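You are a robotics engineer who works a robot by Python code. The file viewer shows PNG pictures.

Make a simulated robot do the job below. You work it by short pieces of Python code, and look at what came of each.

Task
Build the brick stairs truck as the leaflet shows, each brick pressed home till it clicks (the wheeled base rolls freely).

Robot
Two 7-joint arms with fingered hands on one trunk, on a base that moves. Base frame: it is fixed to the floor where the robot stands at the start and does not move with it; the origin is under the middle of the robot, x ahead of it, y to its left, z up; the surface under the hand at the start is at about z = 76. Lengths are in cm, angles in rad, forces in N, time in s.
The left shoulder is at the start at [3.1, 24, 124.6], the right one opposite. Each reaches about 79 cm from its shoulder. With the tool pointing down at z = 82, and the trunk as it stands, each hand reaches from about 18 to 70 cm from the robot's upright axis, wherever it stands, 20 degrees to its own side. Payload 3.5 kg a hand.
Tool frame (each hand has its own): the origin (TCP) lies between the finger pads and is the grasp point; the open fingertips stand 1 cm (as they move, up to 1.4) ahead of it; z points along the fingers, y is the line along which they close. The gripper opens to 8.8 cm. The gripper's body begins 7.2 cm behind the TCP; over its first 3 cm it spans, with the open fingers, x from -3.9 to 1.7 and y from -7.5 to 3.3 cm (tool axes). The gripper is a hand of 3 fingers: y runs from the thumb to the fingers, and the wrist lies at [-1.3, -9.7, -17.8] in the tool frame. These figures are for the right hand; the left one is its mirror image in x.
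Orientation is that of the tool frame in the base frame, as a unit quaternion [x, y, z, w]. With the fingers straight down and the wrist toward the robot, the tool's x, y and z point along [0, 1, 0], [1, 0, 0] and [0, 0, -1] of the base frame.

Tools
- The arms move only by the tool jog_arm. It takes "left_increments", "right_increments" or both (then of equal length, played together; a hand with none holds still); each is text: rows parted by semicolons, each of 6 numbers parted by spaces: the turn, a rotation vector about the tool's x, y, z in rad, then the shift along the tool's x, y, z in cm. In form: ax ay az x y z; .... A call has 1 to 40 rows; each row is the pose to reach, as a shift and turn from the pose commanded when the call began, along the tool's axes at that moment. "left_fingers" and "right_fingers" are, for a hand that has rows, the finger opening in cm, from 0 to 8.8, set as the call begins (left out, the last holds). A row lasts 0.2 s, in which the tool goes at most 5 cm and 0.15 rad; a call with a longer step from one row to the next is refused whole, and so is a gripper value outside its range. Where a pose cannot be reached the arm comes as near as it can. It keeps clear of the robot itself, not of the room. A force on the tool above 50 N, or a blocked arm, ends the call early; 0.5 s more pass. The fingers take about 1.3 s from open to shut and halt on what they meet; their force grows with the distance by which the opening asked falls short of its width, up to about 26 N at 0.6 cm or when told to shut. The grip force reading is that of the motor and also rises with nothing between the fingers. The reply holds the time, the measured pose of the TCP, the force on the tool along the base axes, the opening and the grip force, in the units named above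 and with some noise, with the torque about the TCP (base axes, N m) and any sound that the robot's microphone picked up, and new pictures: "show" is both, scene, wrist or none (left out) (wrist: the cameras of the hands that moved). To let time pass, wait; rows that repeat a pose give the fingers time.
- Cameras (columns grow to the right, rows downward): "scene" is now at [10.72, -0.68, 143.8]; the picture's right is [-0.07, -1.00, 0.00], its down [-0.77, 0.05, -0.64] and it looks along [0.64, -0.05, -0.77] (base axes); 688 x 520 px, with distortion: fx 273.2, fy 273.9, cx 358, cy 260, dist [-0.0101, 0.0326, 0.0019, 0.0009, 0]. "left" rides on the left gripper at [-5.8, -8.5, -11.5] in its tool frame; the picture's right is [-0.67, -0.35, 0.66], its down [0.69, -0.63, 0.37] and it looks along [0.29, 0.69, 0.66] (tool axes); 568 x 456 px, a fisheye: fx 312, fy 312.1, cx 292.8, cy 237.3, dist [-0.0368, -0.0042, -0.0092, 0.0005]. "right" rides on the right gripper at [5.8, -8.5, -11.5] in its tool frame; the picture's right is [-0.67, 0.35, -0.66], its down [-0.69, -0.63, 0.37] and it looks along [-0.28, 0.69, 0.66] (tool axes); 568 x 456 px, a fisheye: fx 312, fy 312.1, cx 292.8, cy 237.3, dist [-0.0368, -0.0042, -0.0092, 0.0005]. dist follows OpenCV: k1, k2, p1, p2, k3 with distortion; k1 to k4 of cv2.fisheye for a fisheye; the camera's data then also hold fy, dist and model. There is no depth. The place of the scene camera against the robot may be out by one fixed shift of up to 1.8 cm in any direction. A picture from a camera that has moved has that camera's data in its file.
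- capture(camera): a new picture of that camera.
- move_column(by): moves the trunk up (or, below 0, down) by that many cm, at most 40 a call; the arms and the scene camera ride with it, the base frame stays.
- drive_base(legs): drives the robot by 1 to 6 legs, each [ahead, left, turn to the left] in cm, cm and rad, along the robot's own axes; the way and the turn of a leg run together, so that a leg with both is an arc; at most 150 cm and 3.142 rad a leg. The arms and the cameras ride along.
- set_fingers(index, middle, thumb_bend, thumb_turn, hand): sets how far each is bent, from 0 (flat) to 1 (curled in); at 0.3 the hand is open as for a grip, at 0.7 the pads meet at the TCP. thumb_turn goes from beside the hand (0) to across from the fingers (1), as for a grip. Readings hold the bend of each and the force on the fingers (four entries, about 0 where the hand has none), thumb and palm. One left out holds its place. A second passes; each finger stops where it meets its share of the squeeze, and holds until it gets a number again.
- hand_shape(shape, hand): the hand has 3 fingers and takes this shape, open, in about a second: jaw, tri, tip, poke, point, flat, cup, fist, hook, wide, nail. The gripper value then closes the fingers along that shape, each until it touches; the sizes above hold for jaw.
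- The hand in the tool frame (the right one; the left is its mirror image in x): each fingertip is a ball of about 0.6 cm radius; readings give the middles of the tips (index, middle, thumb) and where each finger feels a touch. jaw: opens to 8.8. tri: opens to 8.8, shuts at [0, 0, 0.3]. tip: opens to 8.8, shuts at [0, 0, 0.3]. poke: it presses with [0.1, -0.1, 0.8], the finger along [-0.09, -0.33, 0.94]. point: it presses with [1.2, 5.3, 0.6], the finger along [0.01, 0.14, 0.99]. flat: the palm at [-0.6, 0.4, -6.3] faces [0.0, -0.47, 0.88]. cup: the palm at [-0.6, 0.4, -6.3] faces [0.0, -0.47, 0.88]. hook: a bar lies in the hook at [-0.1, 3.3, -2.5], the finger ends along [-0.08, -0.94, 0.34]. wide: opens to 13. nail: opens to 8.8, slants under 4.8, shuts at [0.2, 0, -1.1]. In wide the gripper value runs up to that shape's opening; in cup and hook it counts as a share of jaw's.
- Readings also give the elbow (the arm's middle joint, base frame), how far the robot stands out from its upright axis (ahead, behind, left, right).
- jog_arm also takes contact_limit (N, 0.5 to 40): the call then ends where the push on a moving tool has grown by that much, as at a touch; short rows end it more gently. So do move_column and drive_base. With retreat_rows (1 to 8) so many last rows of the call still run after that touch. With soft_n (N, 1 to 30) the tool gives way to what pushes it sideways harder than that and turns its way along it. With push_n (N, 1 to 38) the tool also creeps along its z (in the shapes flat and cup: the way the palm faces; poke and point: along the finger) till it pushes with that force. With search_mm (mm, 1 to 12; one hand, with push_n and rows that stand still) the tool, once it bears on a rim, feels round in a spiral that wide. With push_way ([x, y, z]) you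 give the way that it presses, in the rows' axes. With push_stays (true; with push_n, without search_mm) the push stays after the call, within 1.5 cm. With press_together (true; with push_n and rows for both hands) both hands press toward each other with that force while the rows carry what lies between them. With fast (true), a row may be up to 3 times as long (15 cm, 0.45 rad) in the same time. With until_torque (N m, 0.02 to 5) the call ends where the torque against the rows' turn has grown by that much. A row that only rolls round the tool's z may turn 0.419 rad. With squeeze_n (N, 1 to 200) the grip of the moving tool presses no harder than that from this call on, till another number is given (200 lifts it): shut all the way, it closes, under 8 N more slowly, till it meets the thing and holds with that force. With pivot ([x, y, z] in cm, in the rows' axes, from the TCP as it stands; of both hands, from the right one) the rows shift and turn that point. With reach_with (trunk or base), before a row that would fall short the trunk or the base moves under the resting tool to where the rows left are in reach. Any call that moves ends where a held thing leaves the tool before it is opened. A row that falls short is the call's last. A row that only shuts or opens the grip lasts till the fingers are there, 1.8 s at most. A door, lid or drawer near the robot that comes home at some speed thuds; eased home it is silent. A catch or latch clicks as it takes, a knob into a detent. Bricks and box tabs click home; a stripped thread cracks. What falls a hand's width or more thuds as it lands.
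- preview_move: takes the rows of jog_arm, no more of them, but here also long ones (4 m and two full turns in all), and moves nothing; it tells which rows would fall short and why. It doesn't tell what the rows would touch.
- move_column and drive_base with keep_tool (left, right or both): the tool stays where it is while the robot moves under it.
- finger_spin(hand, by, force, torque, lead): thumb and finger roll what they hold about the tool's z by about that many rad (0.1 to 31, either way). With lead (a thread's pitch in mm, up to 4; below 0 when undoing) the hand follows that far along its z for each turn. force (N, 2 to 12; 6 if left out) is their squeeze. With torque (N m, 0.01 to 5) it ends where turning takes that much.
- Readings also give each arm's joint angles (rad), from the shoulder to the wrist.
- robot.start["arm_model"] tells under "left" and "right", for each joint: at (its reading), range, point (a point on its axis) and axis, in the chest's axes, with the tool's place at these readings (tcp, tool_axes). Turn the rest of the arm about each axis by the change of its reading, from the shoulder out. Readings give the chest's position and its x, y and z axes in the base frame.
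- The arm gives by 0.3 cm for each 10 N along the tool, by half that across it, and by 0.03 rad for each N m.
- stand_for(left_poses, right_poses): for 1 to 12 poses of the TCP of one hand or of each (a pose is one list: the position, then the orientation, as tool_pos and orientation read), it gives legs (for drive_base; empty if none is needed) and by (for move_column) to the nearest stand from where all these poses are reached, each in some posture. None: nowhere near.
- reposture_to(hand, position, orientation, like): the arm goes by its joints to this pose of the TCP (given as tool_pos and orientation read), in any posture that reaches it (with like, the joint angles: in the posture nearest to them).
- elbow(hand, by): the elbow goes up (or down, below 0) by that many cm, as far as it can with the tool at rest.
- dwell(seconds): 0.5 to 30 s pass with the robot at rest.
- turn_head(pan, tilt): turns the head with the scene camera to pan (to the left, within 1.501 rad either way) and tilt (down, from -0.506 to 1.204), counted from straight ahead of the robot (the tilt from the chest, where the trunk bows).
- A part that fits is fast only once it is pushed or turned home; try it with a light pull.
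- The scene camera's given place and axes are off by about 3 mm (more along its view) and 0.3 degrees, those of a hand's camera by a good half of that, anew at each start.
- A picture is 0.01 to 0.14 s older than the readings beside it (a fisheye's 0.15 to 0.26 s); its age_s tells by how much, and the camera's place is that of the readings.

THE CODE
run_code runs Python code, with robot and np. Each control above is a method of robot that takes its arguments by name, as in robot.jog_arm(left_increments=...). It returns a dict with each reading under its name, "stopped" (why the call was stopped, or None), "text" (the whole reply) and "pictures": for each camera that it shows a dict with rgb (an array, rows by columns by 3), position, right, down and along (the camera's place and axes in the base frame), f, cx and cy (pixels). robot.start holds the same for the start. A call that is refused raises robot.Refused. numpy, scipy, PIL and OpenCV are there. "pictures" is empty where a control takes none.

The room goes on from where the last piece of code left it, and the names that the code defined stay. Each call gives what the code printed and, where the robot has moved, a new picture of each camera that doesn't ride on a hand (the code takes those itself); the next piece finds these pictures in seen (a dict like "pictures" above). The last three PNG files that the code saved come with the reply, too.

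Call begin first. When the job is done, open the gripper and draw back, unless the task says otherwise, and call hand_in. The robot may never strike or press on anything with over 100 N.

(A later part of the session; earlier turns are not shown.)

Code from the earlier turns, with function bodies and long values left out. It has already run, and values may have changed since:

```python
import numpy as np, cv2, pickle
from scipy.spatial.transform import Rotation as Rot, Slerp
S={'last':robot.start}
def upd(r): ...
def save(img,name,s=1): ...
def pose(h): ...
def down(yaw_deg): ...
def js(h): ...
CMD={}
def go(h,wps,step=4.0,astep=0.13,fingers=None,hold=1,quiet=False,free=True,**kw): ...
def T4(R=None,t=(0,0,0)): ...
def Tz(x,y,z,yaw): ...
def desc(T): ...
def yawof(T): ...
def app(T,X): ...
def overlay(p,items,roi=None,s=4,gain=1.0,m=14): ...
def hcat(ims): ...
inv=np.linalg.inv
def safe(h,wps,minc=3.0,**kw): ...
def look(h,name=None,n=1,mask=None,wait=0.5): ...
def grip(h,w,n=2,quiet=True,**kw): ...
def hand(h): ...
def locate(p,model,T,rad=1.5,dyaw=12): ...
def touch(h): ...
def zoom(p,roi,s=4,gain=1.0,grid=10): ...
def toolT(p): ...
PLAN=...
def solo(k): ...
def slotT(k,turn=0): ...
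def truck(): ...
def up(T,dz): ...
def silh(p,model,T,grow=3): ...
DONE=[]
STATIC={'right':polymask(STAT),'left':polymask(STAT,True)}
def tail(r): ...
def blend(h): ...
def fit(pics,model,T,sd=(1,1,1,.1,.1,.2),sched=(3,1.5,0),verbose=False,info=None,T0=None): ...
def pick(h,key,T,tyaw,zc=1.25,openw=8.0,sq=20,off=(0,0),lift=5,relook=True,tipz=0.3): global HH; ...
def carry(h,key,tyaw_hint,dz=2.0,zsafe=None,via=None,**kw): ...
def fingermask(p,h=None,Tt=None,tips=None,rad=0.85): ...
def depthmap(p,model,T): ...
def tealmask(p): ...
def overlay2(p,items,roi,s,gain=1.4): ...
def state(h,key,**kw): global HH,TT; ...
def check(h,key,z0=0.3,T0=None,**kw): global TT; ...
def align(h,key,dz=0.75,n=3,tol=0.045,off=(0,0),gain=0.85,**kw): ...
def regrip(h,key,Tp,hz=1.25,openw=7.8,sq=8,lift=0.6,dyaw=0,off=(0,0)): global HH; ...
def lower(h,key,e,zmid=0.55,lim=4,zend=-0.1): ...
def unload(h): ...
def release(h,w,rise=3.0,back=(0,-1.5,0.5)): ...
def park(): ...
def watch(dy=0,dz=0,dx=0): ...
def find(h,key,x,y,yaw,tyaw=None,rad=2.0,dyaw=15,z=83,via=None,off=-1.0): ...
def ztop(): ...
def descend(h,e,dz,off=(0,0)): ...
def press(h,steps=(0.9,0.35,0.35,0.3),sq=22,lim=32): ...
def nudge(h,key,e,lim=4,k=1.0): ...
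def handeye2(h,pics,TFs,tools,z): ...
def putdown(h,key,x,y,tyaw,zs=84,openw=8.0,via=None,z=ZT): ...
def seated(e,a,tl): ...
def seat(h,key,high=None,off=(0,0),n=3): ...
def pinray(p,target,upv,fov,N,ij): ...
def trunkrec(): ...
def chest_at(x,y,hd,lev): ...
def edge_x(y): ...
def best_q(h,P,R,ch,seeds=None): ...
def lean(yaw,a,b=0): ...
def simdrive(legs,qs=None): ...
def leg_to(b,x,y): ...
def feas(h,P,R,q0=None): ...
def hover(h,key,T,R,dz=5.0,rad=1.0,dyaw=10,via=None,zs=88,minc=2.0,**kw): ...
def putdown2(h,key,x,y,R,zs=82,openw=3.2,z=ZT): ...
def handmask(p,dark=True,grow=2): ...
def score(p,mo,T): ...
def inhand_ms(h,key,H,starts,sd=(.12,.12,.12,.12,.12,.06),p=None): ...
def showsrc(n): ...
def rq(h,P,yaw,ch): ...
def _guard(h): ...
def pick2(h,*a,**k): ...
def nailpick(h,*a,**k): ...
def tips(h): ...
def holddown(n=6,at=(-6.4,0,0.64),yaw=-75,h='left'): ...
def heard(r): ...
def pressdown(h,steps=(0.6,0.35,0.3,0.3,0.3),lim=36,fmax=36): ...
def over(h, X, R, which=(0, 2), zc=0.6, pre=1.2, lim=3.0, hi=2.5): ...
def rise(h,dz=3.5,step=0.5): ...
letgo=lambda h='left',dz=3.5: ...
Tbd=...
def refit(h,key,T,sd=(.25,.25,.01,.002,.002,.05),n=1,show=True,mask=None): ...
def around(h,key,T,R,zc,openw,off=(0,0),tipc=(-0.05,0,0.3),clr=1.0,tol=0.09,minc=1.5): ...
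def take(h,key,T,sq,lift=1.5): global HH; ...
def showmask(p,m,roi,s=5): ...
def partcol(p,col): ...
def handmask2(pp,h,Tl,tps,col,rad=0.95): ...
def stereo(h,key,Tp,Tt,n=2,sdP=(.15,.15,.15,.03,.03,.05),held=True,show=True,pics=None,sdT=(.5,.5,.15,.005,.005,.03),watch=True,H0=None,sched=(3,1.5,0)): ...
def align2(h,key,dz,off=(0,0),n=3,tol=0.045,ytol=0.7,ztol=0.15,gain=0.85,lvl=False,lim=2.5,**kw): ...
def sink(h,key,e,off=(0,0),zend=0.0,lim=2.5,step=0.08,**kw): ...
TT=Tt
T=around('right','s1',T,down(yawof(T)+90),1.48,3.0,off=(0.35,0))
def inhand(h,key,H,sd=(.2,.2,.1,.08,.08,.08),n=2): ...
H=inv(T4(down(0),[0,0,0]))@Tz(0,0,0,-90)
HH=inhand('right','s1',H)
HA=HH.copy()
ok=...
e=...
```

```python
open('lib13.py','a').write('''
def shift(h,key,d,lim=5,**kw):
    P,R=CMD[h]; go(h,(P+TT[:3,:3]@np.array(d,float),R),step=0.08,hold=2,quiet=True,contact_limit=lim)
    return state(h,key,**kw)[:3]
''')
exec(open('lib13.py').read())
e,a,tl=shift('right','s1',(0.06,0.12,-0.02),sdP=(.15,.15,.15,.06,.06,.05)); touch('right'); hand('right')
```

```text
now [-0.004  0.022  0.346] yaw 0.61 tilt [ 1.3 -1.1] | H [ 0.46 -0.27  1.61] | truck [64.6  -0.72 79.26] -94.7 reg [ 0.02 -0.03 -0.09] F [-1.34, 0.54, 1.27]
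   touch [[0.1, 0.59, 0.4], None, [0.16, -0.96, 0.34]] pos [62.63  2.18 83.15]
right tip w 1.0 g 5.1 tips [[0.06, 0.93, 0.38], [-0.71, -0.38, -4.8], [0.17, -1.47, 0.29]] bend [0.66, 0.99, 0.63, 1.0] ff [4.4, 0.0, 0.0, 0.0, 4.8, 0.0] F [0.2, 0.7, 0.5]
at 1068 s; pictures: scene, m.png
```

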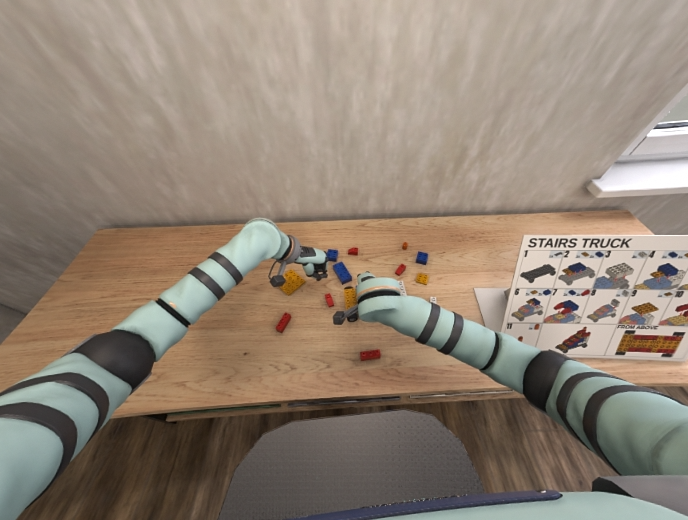

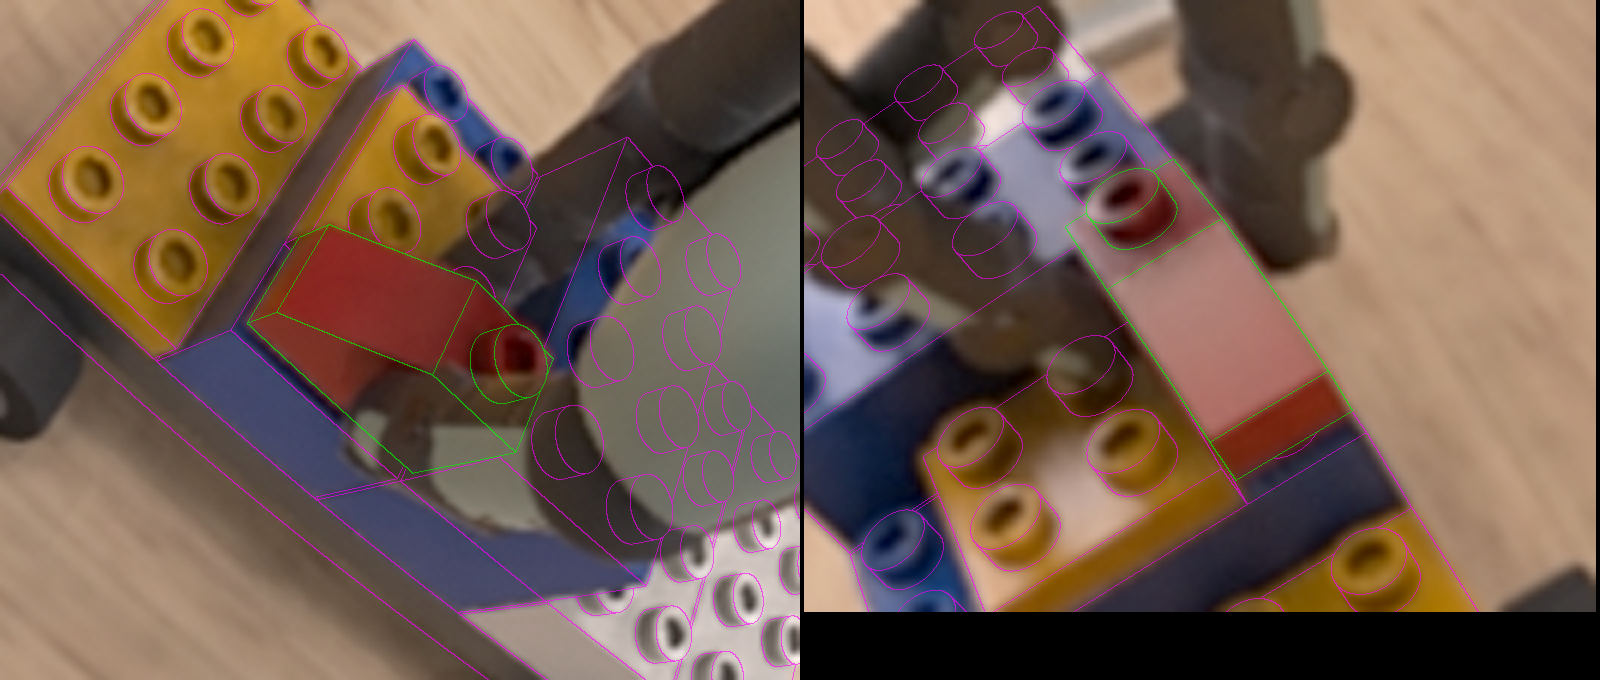

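```python
grip('right',0,n=2,squeeze_n=12)
res=pressdown('right',steps=(0.35,0.2,0.2),fmax=10,lim=15); print(res)
release('right',3.2,rise=3.0); Tp=check('right','s1',z0=0.05 if res else 0.25)
```

```text
press 0.35 z 82.94 F [-1.9, 0.6, 5.2] tips [[0.08, 0.9, 0.25], [0.06, -1.37, 0.28]] None None
  press 0.2 z 83.0 F [-1.7, 0.7, 9.4] tips [[0.08, 0.9, 0.25], [-0.05, -1.35, 0.27]] None None
  press 0.2 z 82.88 F [-3.2, 0.0, 11.5] tips [[0.07, 0.77, 0.29], [-0.05, -1.35, 0.27]] None None
None
  check s1 [0.035 0.005 0.211] yaw -0.46 tilt [-1.8 -7.4] | truck xyz [64.944 -1.585 78.972] yaw -96.27 up(-0.7,-0.4)deg reg [-0.24  0.02  0.29]
at 1077 s; pictures: scene, m.png
```

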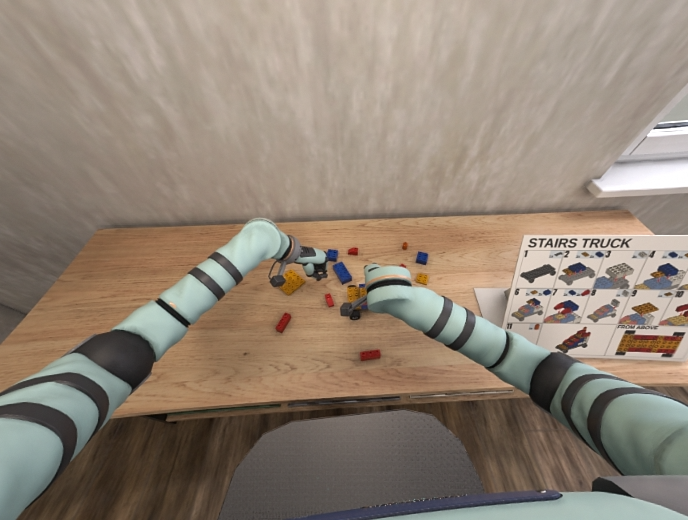

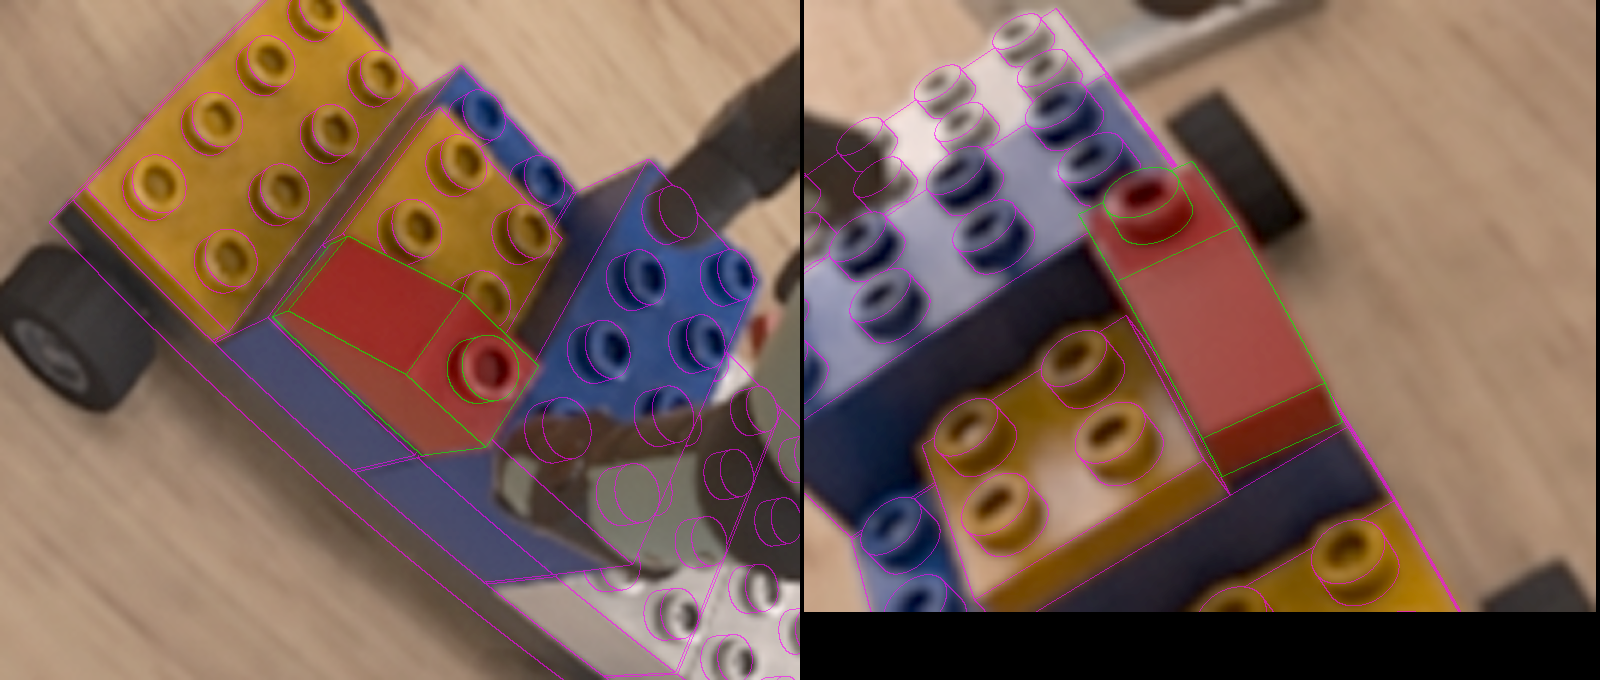

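```python
open('lib13.py','a').write('''
def shape(h,s,w=None):
    upd(robot.hand_shape(shape=s,hand=h))
    if w is not None: grip(h,w,n=2)
    else: upd(robot.dwell(seconds=0.6))
def tipT(h,which=(0,),Tl=None):
    Tl=T4(pose(h)[1],pose(h)[0]) if Tl is None else Tl
    return app(inv(TT)@Tl,tips(h)[list(which)])
def over(h,X,R,which=(0,2),zc=0.6,pre=0.7,lim=3.0,hi=2.5,tol=0.08,key=None,Tp=None):
    global TT
    tp=tips(h)[list(which)].mean(0); X=np.array(X,float)
    P=app(TT,X+[0,0,zc]).ravel()-R.apply(tp); P0=CMD[h][0]
    safe(h,[([P0[0],P0[1],max(P0[2],P[2]+hi)],None),(P+[0,0,hi],R),(P+[0,0,pre+0.3],R)],step=1.5,hold=3,quiet=True)
    for i in range(3):
        p=look(h); m=tealmask(p)&STATIC[h]&fingermask(p)
        if key: m&=~silh(p,solo(key),up(TT@slotT(key),0.25),grow=5)
        TT=fit(dict(p,mask=m),truck(),TT,sd=(.3,.3,.15,.005,.005,.02))
        e=X+[0,0,zc+pre]-tipT(h,which,toolT(p)).mean(0)
        if np.abs(e[:2]).max()<tol or i==2: break
        go(h,(CMD[h][0]+0.85*TT[:3,:3]@e,R),step=0.3,hold=2,quiet=True,contact_limit=lim)
    r=go(h,(CMD[h][0]+TT[:3,:3]@(e*[.6,.6,1]-[0,0,pre+0.5]),R),step=0.12,contact_limit=lim,quiet=True)
    print('  tips at',tipT(h,which).round(2).tolist(),'aim',X+[0,0,zc])
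    return r
''')
exec(open('lib13.py').read())
shape('right','poke'); print(tips('right'))
over('right',(-2.45,-2.33,1.92+0.2+1.92+0.42),down(yawof(TT)+90),which=(0,),key='s1')
res=pressdown('right',steps=(0.35,0.25,0.2,0.2,0.2),fmax=16); print(res)
rise('right',3.0)
Tp=check('right','s1',z0=0.05 if res else 0.2)
```

```text
[[ 0.16  0.06  0.28]
 [-0.82 -0.24 -4.04]
 [ 0.46 -0.19 -3.41]]
right at [62.61  0.95 84.45] err [0.03 0.04 0.5 ] ang 0.005 F [0.3, -0.4, 1.7] w 0.01 g 0.1 stop: stopped in row 11 (right hand): the force on the tool changed by as much as was asked; the commanded pose now lies on the row's line, as far along as the tool got
  tips at [[-2.43, -2.4, 4.89]] aim [-2.45 -2.33  5.06]
  press 0.35 z 84.28 F [2.0, 0.3, 7.3] tips [[0.16, -0.08, 0.09], [0.5, -0.28, -3.51]] None None
  press 0.25 z 84.16 F [2.4, -1.0, 10.2] tips [[0.16, -0.02, 0.18], [0.48, -0.24, -3.54]] None None
  press 0.2 z 84.09 F [3.7, -0.5, 11.9] tips [[0.25, 0.11, 0.34], [0.48, -0.24, -3.54]] click None
click
  check s1 [-0.003  0.023  0.011] yaw 0.06 tilt [ 0.5 -0.2] | truck xyz [64.708 -1.638 79.315] yaw -96.37 up(-0.1,0.2)deg reg [ 0.22  0.05 -0.35]
at 1091 s; pictures: scene, m.png
```

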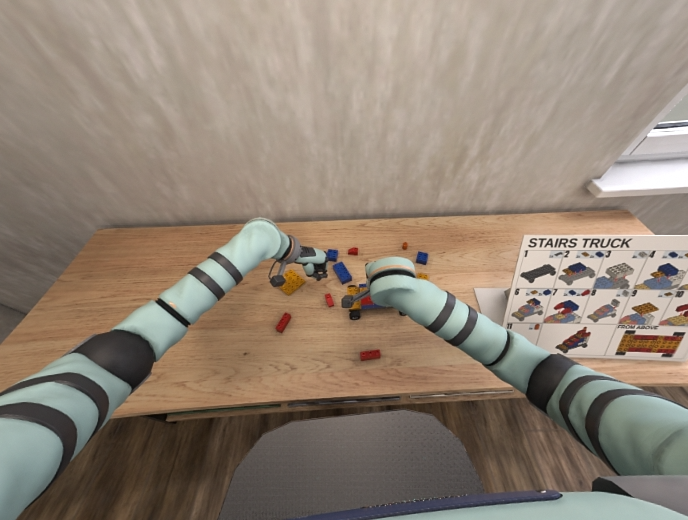

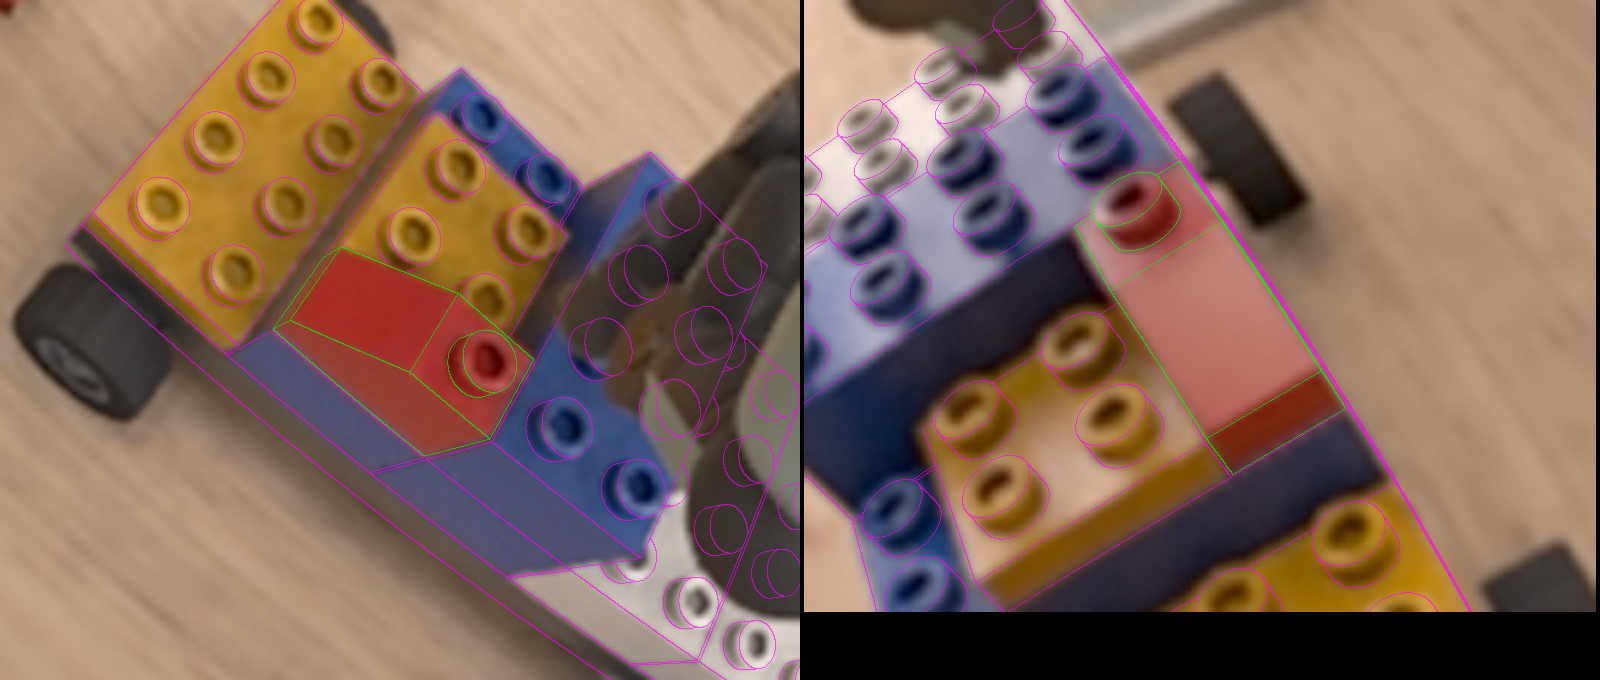

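```python
DONE.append('s1'); park()
shape('right','tip',3.2)
P0=CMD['right'][0]
safe('right',[([P0[0],P0[1],88.5],None),([66,6,88.5],down(50)),([67.5,10.7,87],down(100)),([67.5,10.7,82.8],down(100))],hold=3)
js('right'); S['p']=p=look('right')
T=locate(p,solo('s1'),Tz(67.5,11,76,10),rad=1.2,dyaw=10); print(desc(T))
save(hcat([p['rgb'],overlay(p,[(solo('s1'),T)],s=3,m=40)]),'f')
```

```text
right at [67.62 10.68 82.71] err [ 0.12 -0.02 -0.09] ang 0.005 F [0.1, 0.3, 0.6] w 3.32 g 0.1 stop: None
right q [0.984, 0.19, -0.88, 0.873, 1.862, -1.405, -0.902] elbow [46.35, -12.79, 107.06]
xyz [67.595 11.142 75.997] yaw 11.30 up(0.0,-0.0)deg
at 1102 s; pictures: scene, f.png
```

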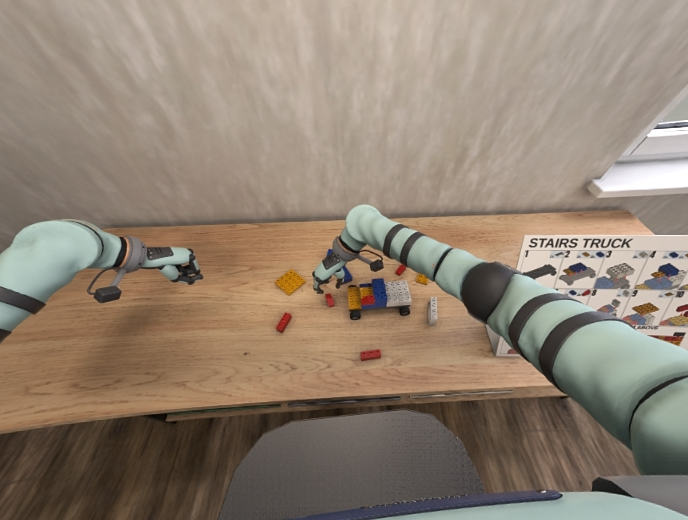

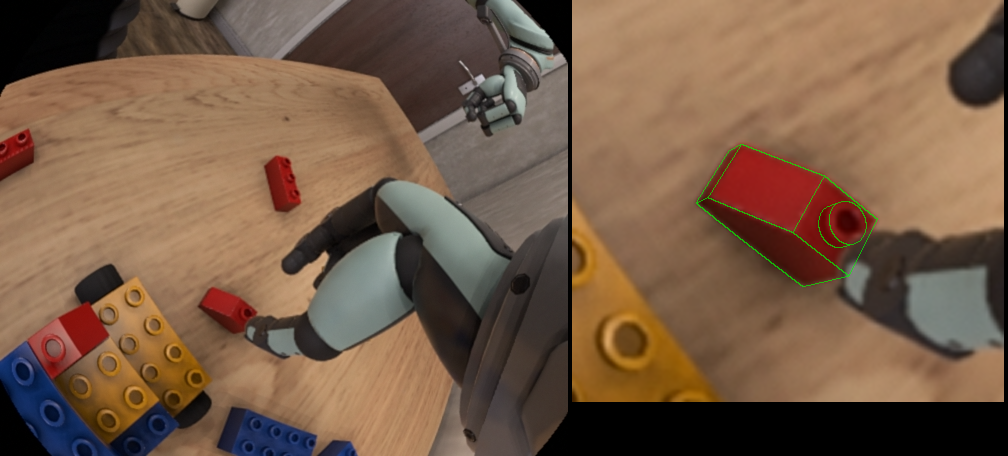

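```python
T=around('right','s2',T,down(yawof(T)+90),1.55,2.8,off=(0.35,0))
take('right','s2',T,5,lift=2.0)
P0=CMD['right'][0]
safe('right',[([P0[0],P0[1],87.5],None),([67,6,87.8],down(45)),([67,3,87.8],down(-5))],step=2.5,astep=0.1)
carry('right','s2',-5,dz=3.0)
watch(dy=-3)
e=state('right','s2',sdP=(.3,.3,.3,.1,.1,.1))
```

```text
off by [ 0.13 -0.06  0.08] tips [[0.08, 2.04, 0.21], [-0.08, -2.11, 0.12]]
  off by [ 0.01  0.07 -0.06] tips [[0.08, 2.04, 0.21], [-0.08, -2.11, 0.12]]
right tip w 1.5 g 5.4 tips [[0.12, 1.35, 0.38], [-0.72, -0.29, -4.5], [0.01, -1.22, 0.2]] bend [0.64, 0.97, 0.64, 1.0] ff [3.4, 0.1, 0.0, 0.0, 3.3, 0.0] F [0.0, -0.3, -0.2]
   touch [[0.07, 0.93, 0.28], None, [-0.04, -0.69, 0.2]] pos [67.9  11.14 77.97]
right tip w 1.5 g 5.6 tips [[0.12, 1.35, 0.38], [-0.72, -0.34, -4.79], [0.01, -1.22, 0.2]] bend [0.64, 0.99, 0.64, 1.0] ff [3.4, 0.0, 0.0, 0.0, 3.4, 0.0] F [0.4, -0.1, -0.2]
  in hand [0.25 0.14 1.96] expected [0.22 0.02 1.98] rot [-0.1  0.2 -1.4]
right at [66.85  3.08 87.77] err [-0.15  0.08 -0.03] ang 0.006 F [0.6, -0.2, -0.2] w 1.5 g 4.8 stop: None
right at [67.09  1.06 86.37] err [-0.17 -0.02  0.18] ang 0.008 F [-0.1, 1.2, -0.7] w 1.58 g 5.0 stop: None
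right tip w 1.58 g 5.0 tips [[0.05, 1.2, 0.31], [-0.68, -0.16, -4.77], [0.01, -1.22, 0.2]] bend [0.64, 0.99, 0.64, 1.0] ff [3.9, 0.0, 0.0, 0.1, 3.9, 0.0] F [-0.1, 1.2, -0.7]
  now [ 0.117 -0.256  3.275] yaw -0.86 tilt [0.9 0. ] | H [0.28 0.03 1.82] | truck [64.81 -1.48 79.24] -96.6 reg [-0.03 -0.09  0.05] F [0.12, -0.25, 0.41]
at 1123 s; pictures: scene, f.png, h.png, m.png
```

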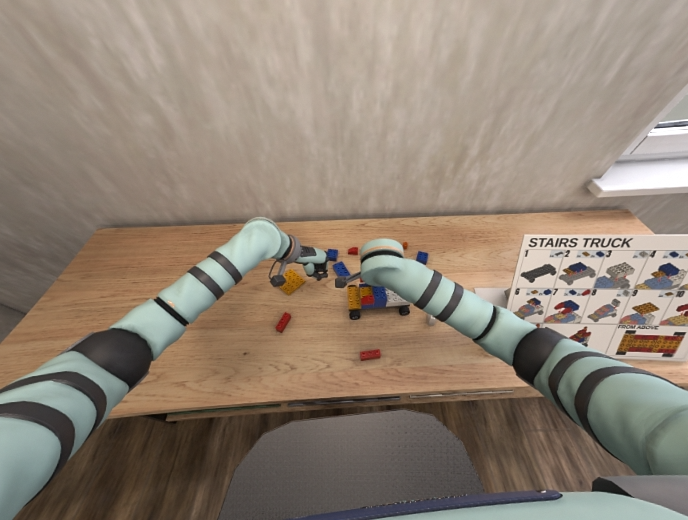

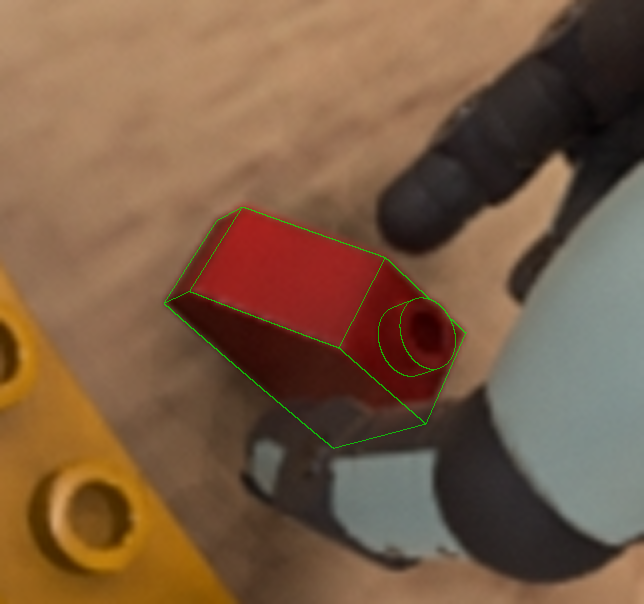

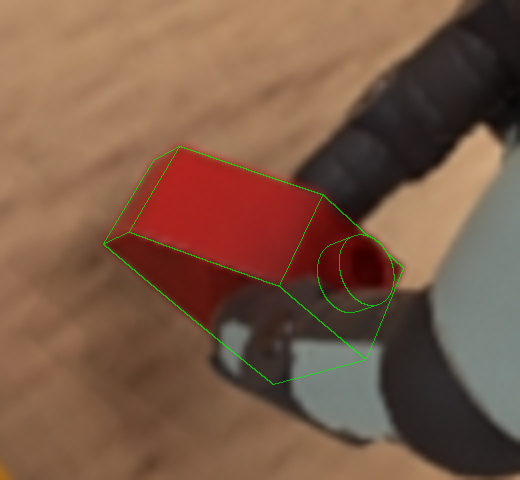

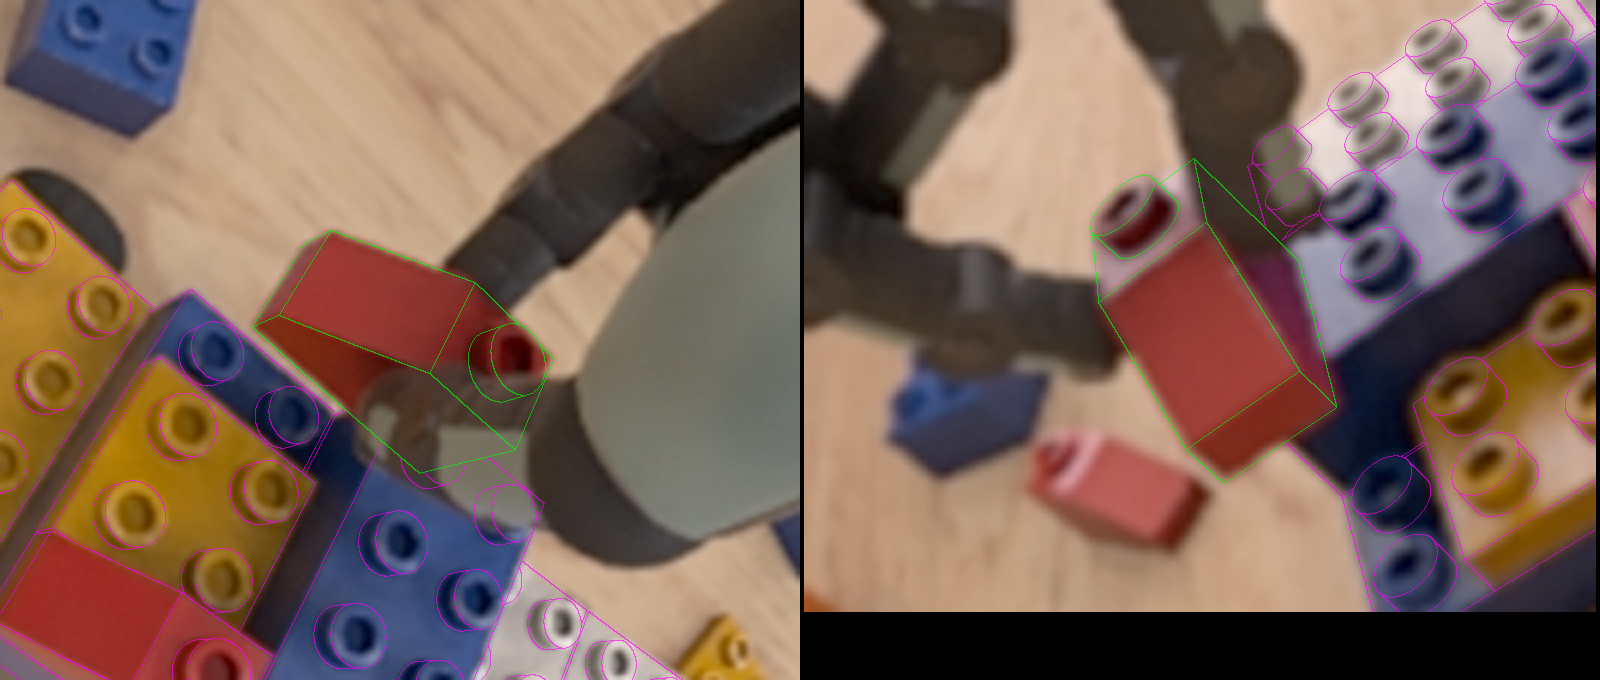

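```python
open('lib13.py','a').write('''
def isin(e,a,tl): return e[2]<0.375 and np.abs(e[:2]).max()<0.06 and abs(a)<1.6 and np.abs(tl).max()<3
def seat2(h,key,corner=(0,0),hi=None,mid=0.9,lvl=True,tries=4):
    c=np.array(corner,float); HA=HH.copy(); rnd=PLAN[key]['kind']=='round'
    if hi: e,a,tl,ok=align2(h,key,hi,off=-0.25*c,n=1,tol=0.02,lvl=lvl,lim=3,H0=HA)
    e,a,tl,ok=align2(h,key,mid,off=-0.15*c,n=1,tol=0.08,lim=3,H0=HA,lvl=lvl and not hi)
    if ok: e,a,tl,ok=align2(h,key,0.72,off=-0.03*c,n=3,tol=0.055,ytol=0.9,gain=0.7,lim=3,H0=HA)
    if not ok: print('touched early'); return False
    e,a,tl=sink(h,key,e,off=-0.01*c,zend=0.08,lim=3,H0=HA)
    for i in range(tries):
        if isin(e,0 if rnd else a,tl): return True
        if np.abs(e[:2]).max()>0.3 or e[2]>0.6: break
        F=S['last'][h+'_mean force'][2]
        e,a,tl=shift(h,key,(-1.3*e[0],-1.3*e[1],-0.03*(2.0-F)),sdP=(.15,.15,.15,.06,.06,.05))
    return isin(e,0 if rnd else a,tl)
def letloose(h,w,dz=3.0):
    F=S['last'][h+'_ft_force'][2]
    if F>3:
        P,R=CMD[h]; go(h,(P+[0,0,0.03*(F-1)],R),step=0.2,quiet=True)
    grip(h,w,n=3); rise(h,dz,step=0.6)
''')
exec(open('lib13.py').read())
ok=seat2('right','s2',corner=(1,-1),hi=2.6); print(ok)
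```

```text
now [ 0.121 -0.254  3.273] yaw -0.93 tilt [0.7 0. ] | H [0.28 0.03 1.83] | truck [64.81 -1.48 79.25] -96.6 reg [ 0.    0.01 -0.  ] F [0.23, 0.01, -0.33]
  now [-0.311  0.217  2.561] yaw -0.45 tilt [0.3 0.2] | H [0.28 0.03 1.83] | truck [64.75 -1.56 79.22] -96.4 reg [0.06 0.08 0.03] F [0.06, 0.12, 0.11]
  now [-0.259  0.142  2.49 ] yaw 3.92 tilt [-0.6  1.8] | H [ 0.21 -0.04  1.88] | truck [64.75 -1.57 79.25] -96.4 reg [ 0.    0.02 -0.03] F [-0.33, -0.08, 0.18]
  now [-0.288  0.3    0.866] yaw -2.60 tilt [-0.2 -0.8] | H [0.3  0.02 1.88] | truck [64.79 -1.58 79.3 ] -96.5 reg [-0.04 -0.01 -0.06] F [-0.01, -0.32, -0.08]
  now [-0.287  0.304  0.863] yaw -2.47 tilt [-0.2 -0.8] | H [0.3  0.02 1.88] | truck [64.79 -1.58 79.31] -96.5 reg [0. 0. 0.] F [-0.18, -0.08, -0.14]
  now [0.007 0.055 0.732] yaw -0.19 tilt [ 0.3 -0.4] | H [0.3  0.03 1.9 ] | truck [64.72 -1.61 79.28] -96.3 reg [0.07 0.04 0.03] F [0.1, -0.08, 0.3]
right at [67.32  1.09 83.35] err [-0.11  0.03  0.19] ang 0.003 F [0.6, -0.1, 2.3] w 1.14 g 4.6 stop: stopped in row 10 (right hand): the force on the tool changed by as much as was asked; the commanded pose now lies on the row's line, as far along as the tool got
  now [0.004 0.022 0.288] yaw 0.05 tilt [2.4 0.7] | H [0.31 0.08 1.86] | truck [64.68 -1.57 79.32] -96.4 reg [ 0.05  0.01 -0.04] F [0.13, -0.01, 2.32]
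True
at 1134 s; pictures: scene, m.png
```

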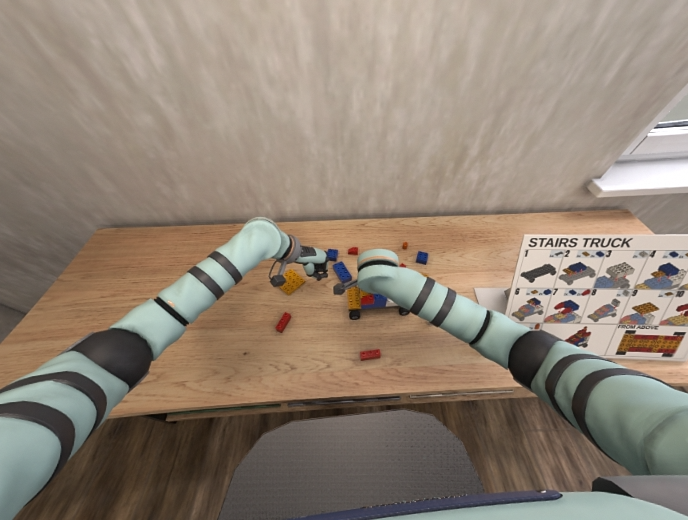

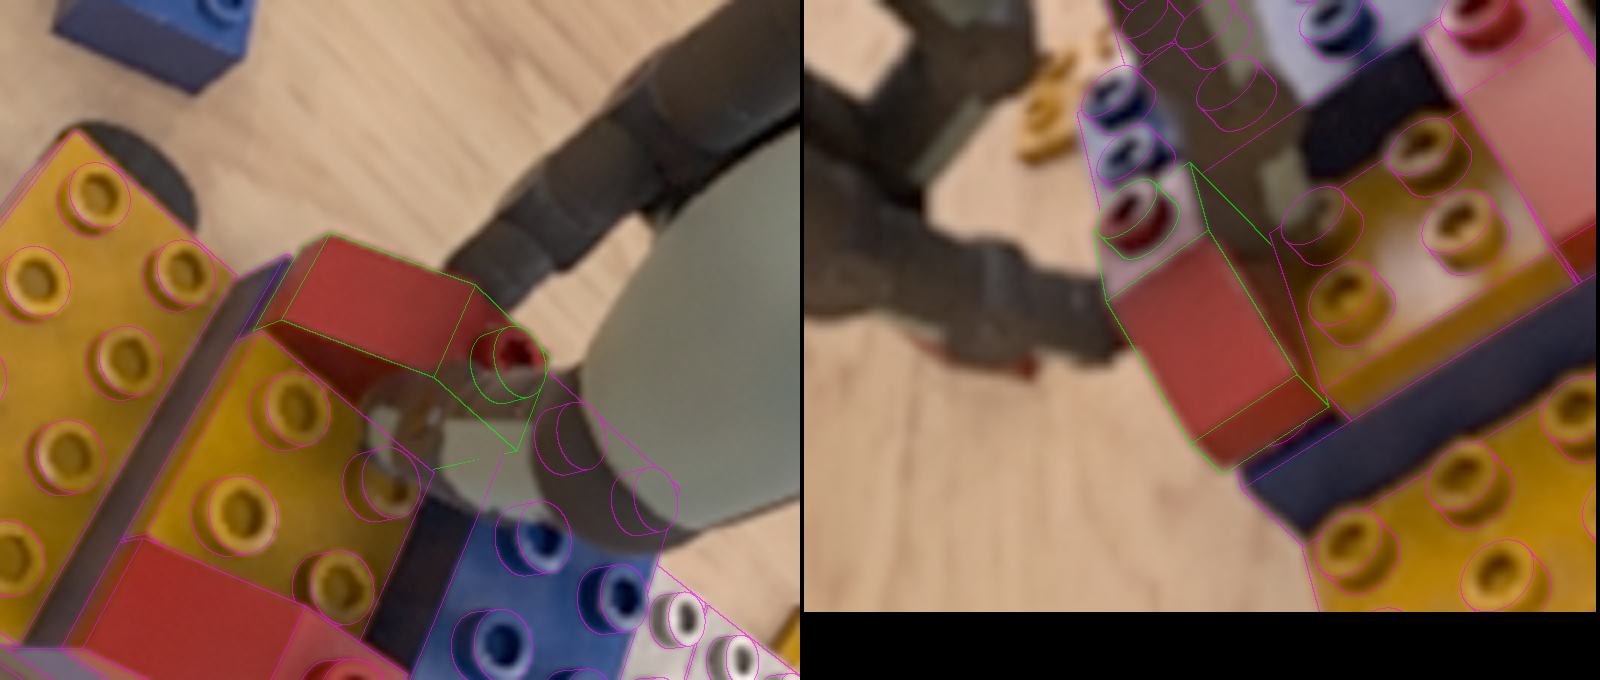

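```python
letloose('right',2.6,dz=3.0)
shape('right','poke')
over('right',(-2.5,2.38,1.92+0.3+1.92+0.42),down(yawof(TT)+90),which=(0,),key='s2')
res=pressdown('right',steps=(0.45,0.25,0.2,0.2,0.2),fmax=16); print(res)
rise('right',3.0)
Tp=check('right','s2',z0=0.05 if res else 0.2)
```

```text
right at [67.43  0.29 84.68] err [ 0.12 -0.14  0.55] ang 0.005 F [-0.7, 0.5, 0.4] w 0.0 g 0.0 stop: stopped in row 9 (right hand): the force on the tool changed by as much as was asked; the commanded pose now lies on the row's line, as far along as the tool got
  tips at [[-2.39, 2.69, 5.15]] aim [-2.5   2.38  5.16]
  press 0.45 z 84.38 F [1.0, -0.3, 5.9] tips [[0.15, 0.0, 0.3], [0.59, -0.25, -3.42]] None None
  press 0.25 z 84.19 F [3.1, -0.4, 9.2] tips [[0.15, -0.06, 0.22], [0.59, -0.25, -3.42]] None None
  press 0.2 z 84.19 F [4.1, -0.3, 11.8] tips [[0.23, 0.12, 0.26], [0.59, -0.25, -3.42]] None None
  press 0.2 z 84.15 F [2.9, -0.2, 16.6] tips [[0.22, 0.19, 0.25], [0.59, -0.25, -3.42]] click None
click
  check s2 [-0.018 -0.003  0.037] yaw -0.39 tilt [ 0.2 -0.5] | truck xyz [64.396 -1.479 79.214] yaw -93.44 up(-0.1,0.1)deg reg [-0.09 -0.02  0.1 ]
at 1152 s; pictures: scene, m.png
```

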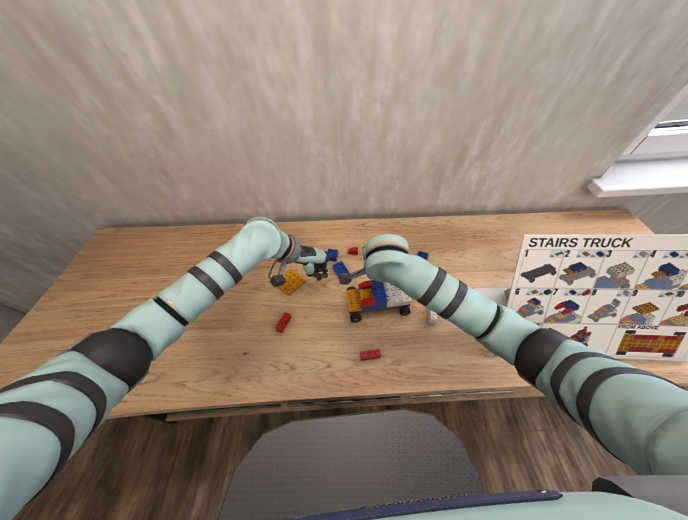

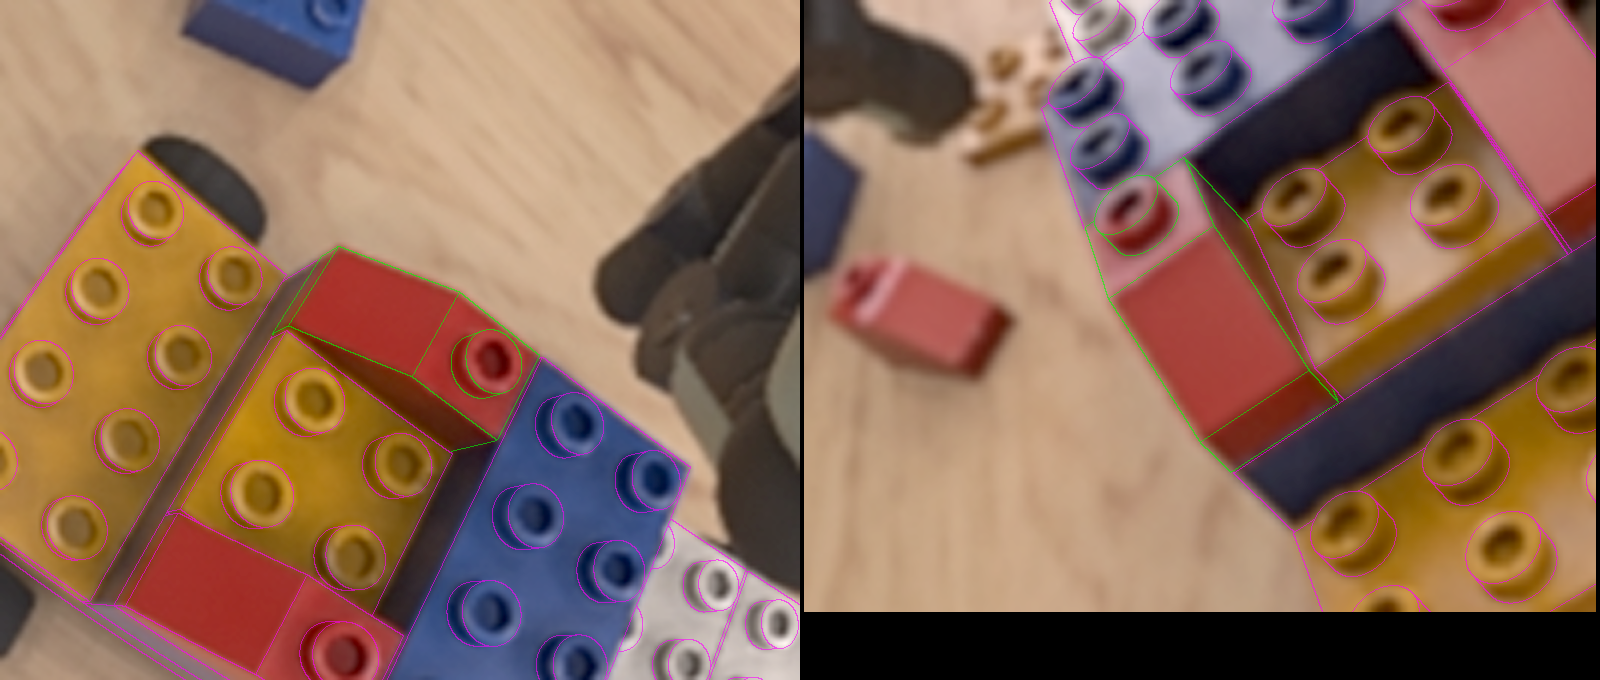

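```python
DONE.append('s2'); park()
P0=CMD['right'][0]
print(feas('right',[69.5,-16.3,76],down(-31)))
safe('right',[([P0[0],P0[1],88],None),([69.4,-16.3,87],down(-31))])
shape('right','nail',4.4)
safe('right',[([69.4,-16.3,80.5],down(-31))],step=2,hold=3); js('right')
S['p']=p=look('right',None,2)
T=locate(p,solo('p2'),Tz(69.4,-16.3,76,-31),rad=1.0,dyaw=8); print(desc(T))
save(hcat([p['rgb'],overlay(p,[(solo('p2'),T)],s=3,m=40)]),'f')
```

```text
clear [ 5.5 12.3 20.1] e 0.0 marg 0.89(j2) elb 1.33 | every row is in reach right fingertips at the last pose, as now bent (
right at [ 69.5  -16.49  87.31] err [ 0.1  -0.19  0.31] ang 0.008 F [0.2, -0.6, 0.6] w 0.0 g 0.0 stop: None
  clearance now [ 7.6 18.2 20.2]
right at [ 69.15 -16.13  80.52] err [-0.25  0.17  0.02] ang 0.008 F [0.0, 0.0, -1.0] w 4.39 g 0.0 stop: None
  clearance now [ 6.5 15.4 20.7]
right q [0.487, 0.503, -0.585, 1.513, 0.524, -1.531, 1.56] elbow [33.89, -24.19, 100.23]
xyz [ 69.704 -16.36   76.001] yaw -31.32 up(-0.0,0.0)deg
at 1162 s; pictures: scene, f.png
```

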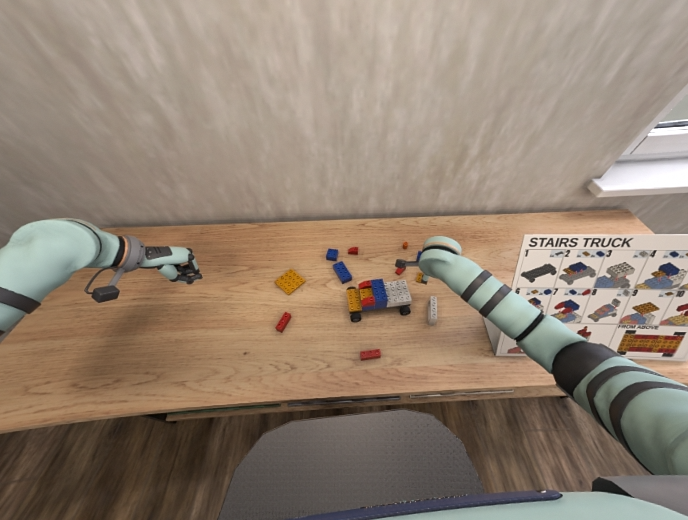

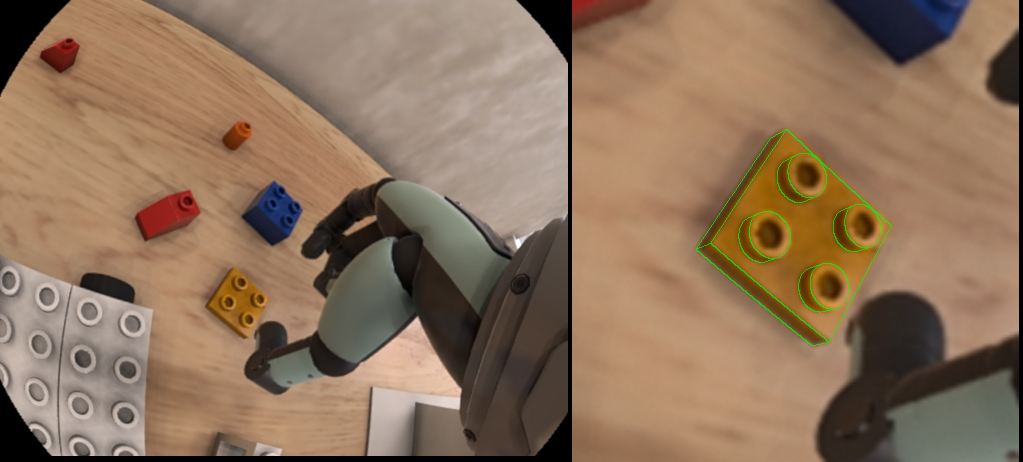

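```python
nailpick('right','p2',T,down(yawof(T)),openw=4.2,lift=1.2)
p=look('right'); save(zoom(p,(150,190,370,400),4),'a'); print(HH[:3,3])
```

```text
right at [ 69.61 -16.61  75.64] err [-0.08 -0.02  0.64] ang 0.002 F [0.5, 0.3, 2.5] w 4.16 g 0.1 stop: stopped in row 8 (right hand): the force on the tool changed by as much as was asked; the commanded pose now lies on the row's line, as far along as the tool got
right nail w 4.16 g 0.0 tips [[-0.04, 2.75, -0.97], [-0.76, -0.28, -4.02], [-0.03, -2.63, -1.23]] bend [0.58, 0.93, 0.38, 1.0] ff [3.1, 0.0, 0.0, 0.0, 0.0, 0.0] F [0.4, 0.9, 2.9]
   touch [[0.31, 2.48, -0.37], None, None] pos [ 69.6  -16.58  75.67]
right nail w 2.73 g 4.6 tips [[0.05, 1.87, -1.07], [-0.76, -0.31, -4.78], [0.18, -2.04, -1.14]] bend [0.7, 0.98, 0.5, 1.0] ff [8.1, 0.0, 0.0, 0.0, 6.8, 0.0] F [-1.6, -0.1, 4.2]
   touch [[0.22, 1.52, -0.89], None, [0.18, -1.66, -0.93]] pos [ 69.55 -16.54  75.56]
right nail w 2.72 g 5.0 tips [[0.05, 1.87, -1.07], [-0.76, -0.31, -4.78], [0.18, -2.11, -1.07]] bend [0.7, 0.99, 0.5, 1.0] ff [4.2, 0.0, 0.0, 0.0, 4.2, 0.0] F [-0.1, 0.4, -0.9]
   touch [[-0.02, 1.5, -0.97], None, [-0.1, -1.59, -0.56]] pos [ 69.43 -16.67  76.59]
[ 0.235  0.038 -0.44 ]
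at 1170 s; pictures: scene, a.png
```

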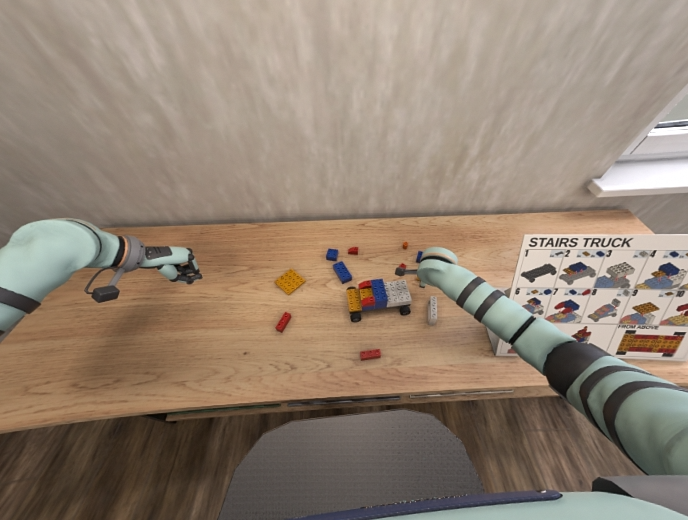

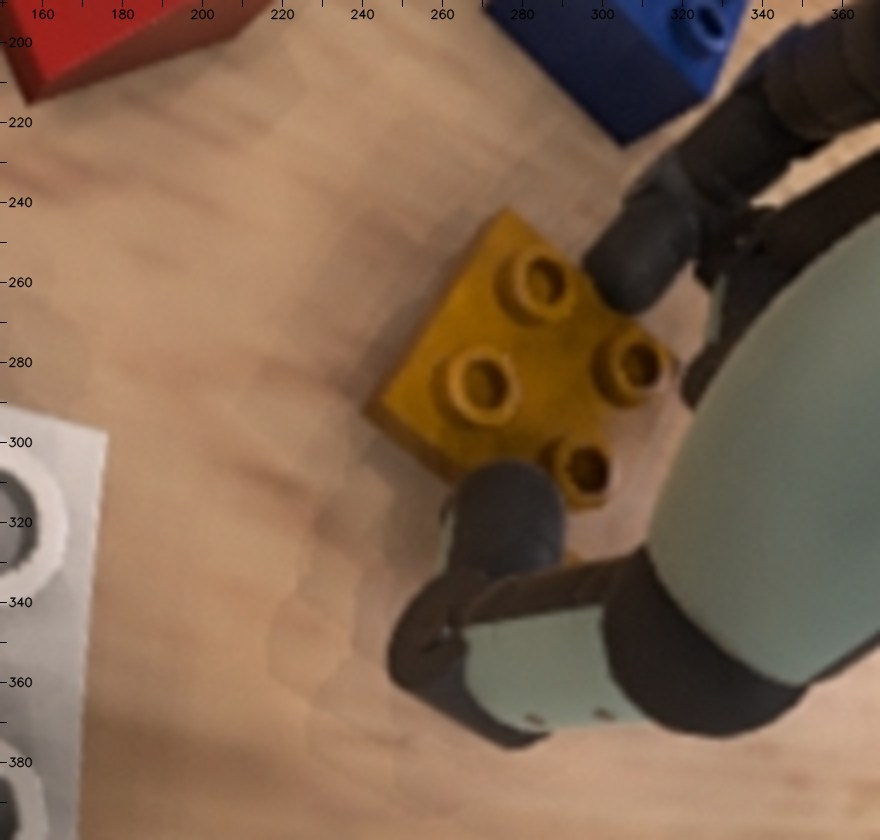

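```python
P0=CMD['right'][0]
go('right',([P0[0],P0[1],80.2],None),step=0.8,quiet=True)
safe('right',[([75.5,-14,80.2],down(-33)),([76.0,6.05,80.2],down(-35))],step=1.0,astep=0.05,hold=2)
p=look('right',None,2); Tl=toolT(p); HH[:3,3]=[0.12,-0.08,-0.28]
Tbd=fit(dict(p,mask=handmask(p)&STATIC['right']&~silh(p,solo('p2'),Tl@HH,grow=10)),solo('b4'),Tbd,sd=(.2,.2,.02,.002,.002,.03))
Tp=fit(dict(p,mask=handmask2(p,'right',Tl,p['tips'],'yellow',rad=0.7)&STATIC['right']),solo('p2'),Tl@HH,sd=(.15,.15,.15,.25,.25,.1),sched=(5,3,1.5,0))
print(desc(Tbd)); print(desc(Tp)); print((inv(Tl)@Tp)[:3,3], desc(Tl),S['last']['right_width'])
save(overlay(p,[(solo('p2'),Tp),(solo('b4'),Tbd)],roi=(160,200,360,400),s=4),'a')
```

```text
right at [76.06  6.06 80.12] err [ 0.06  0.01 -0.08] ang 0.004 F [0.4, -0.4, 0.2] w 2.62 g 5.0 stop: None
xyz [75.884  6.134 76.014] yaw 16.52 up(-0.0,0.1)deg
xyz [76.138  6.398 80.34 ] yaw -31.95 up(-1.2,9.2)deg
[ 0.233 -0.047 -0.168] xyz [76.043  6.18  80.172] yaw 55.01 up(0.1,-0.1)deg 2.62
at 1178 s; pictures: scene, a.png
```

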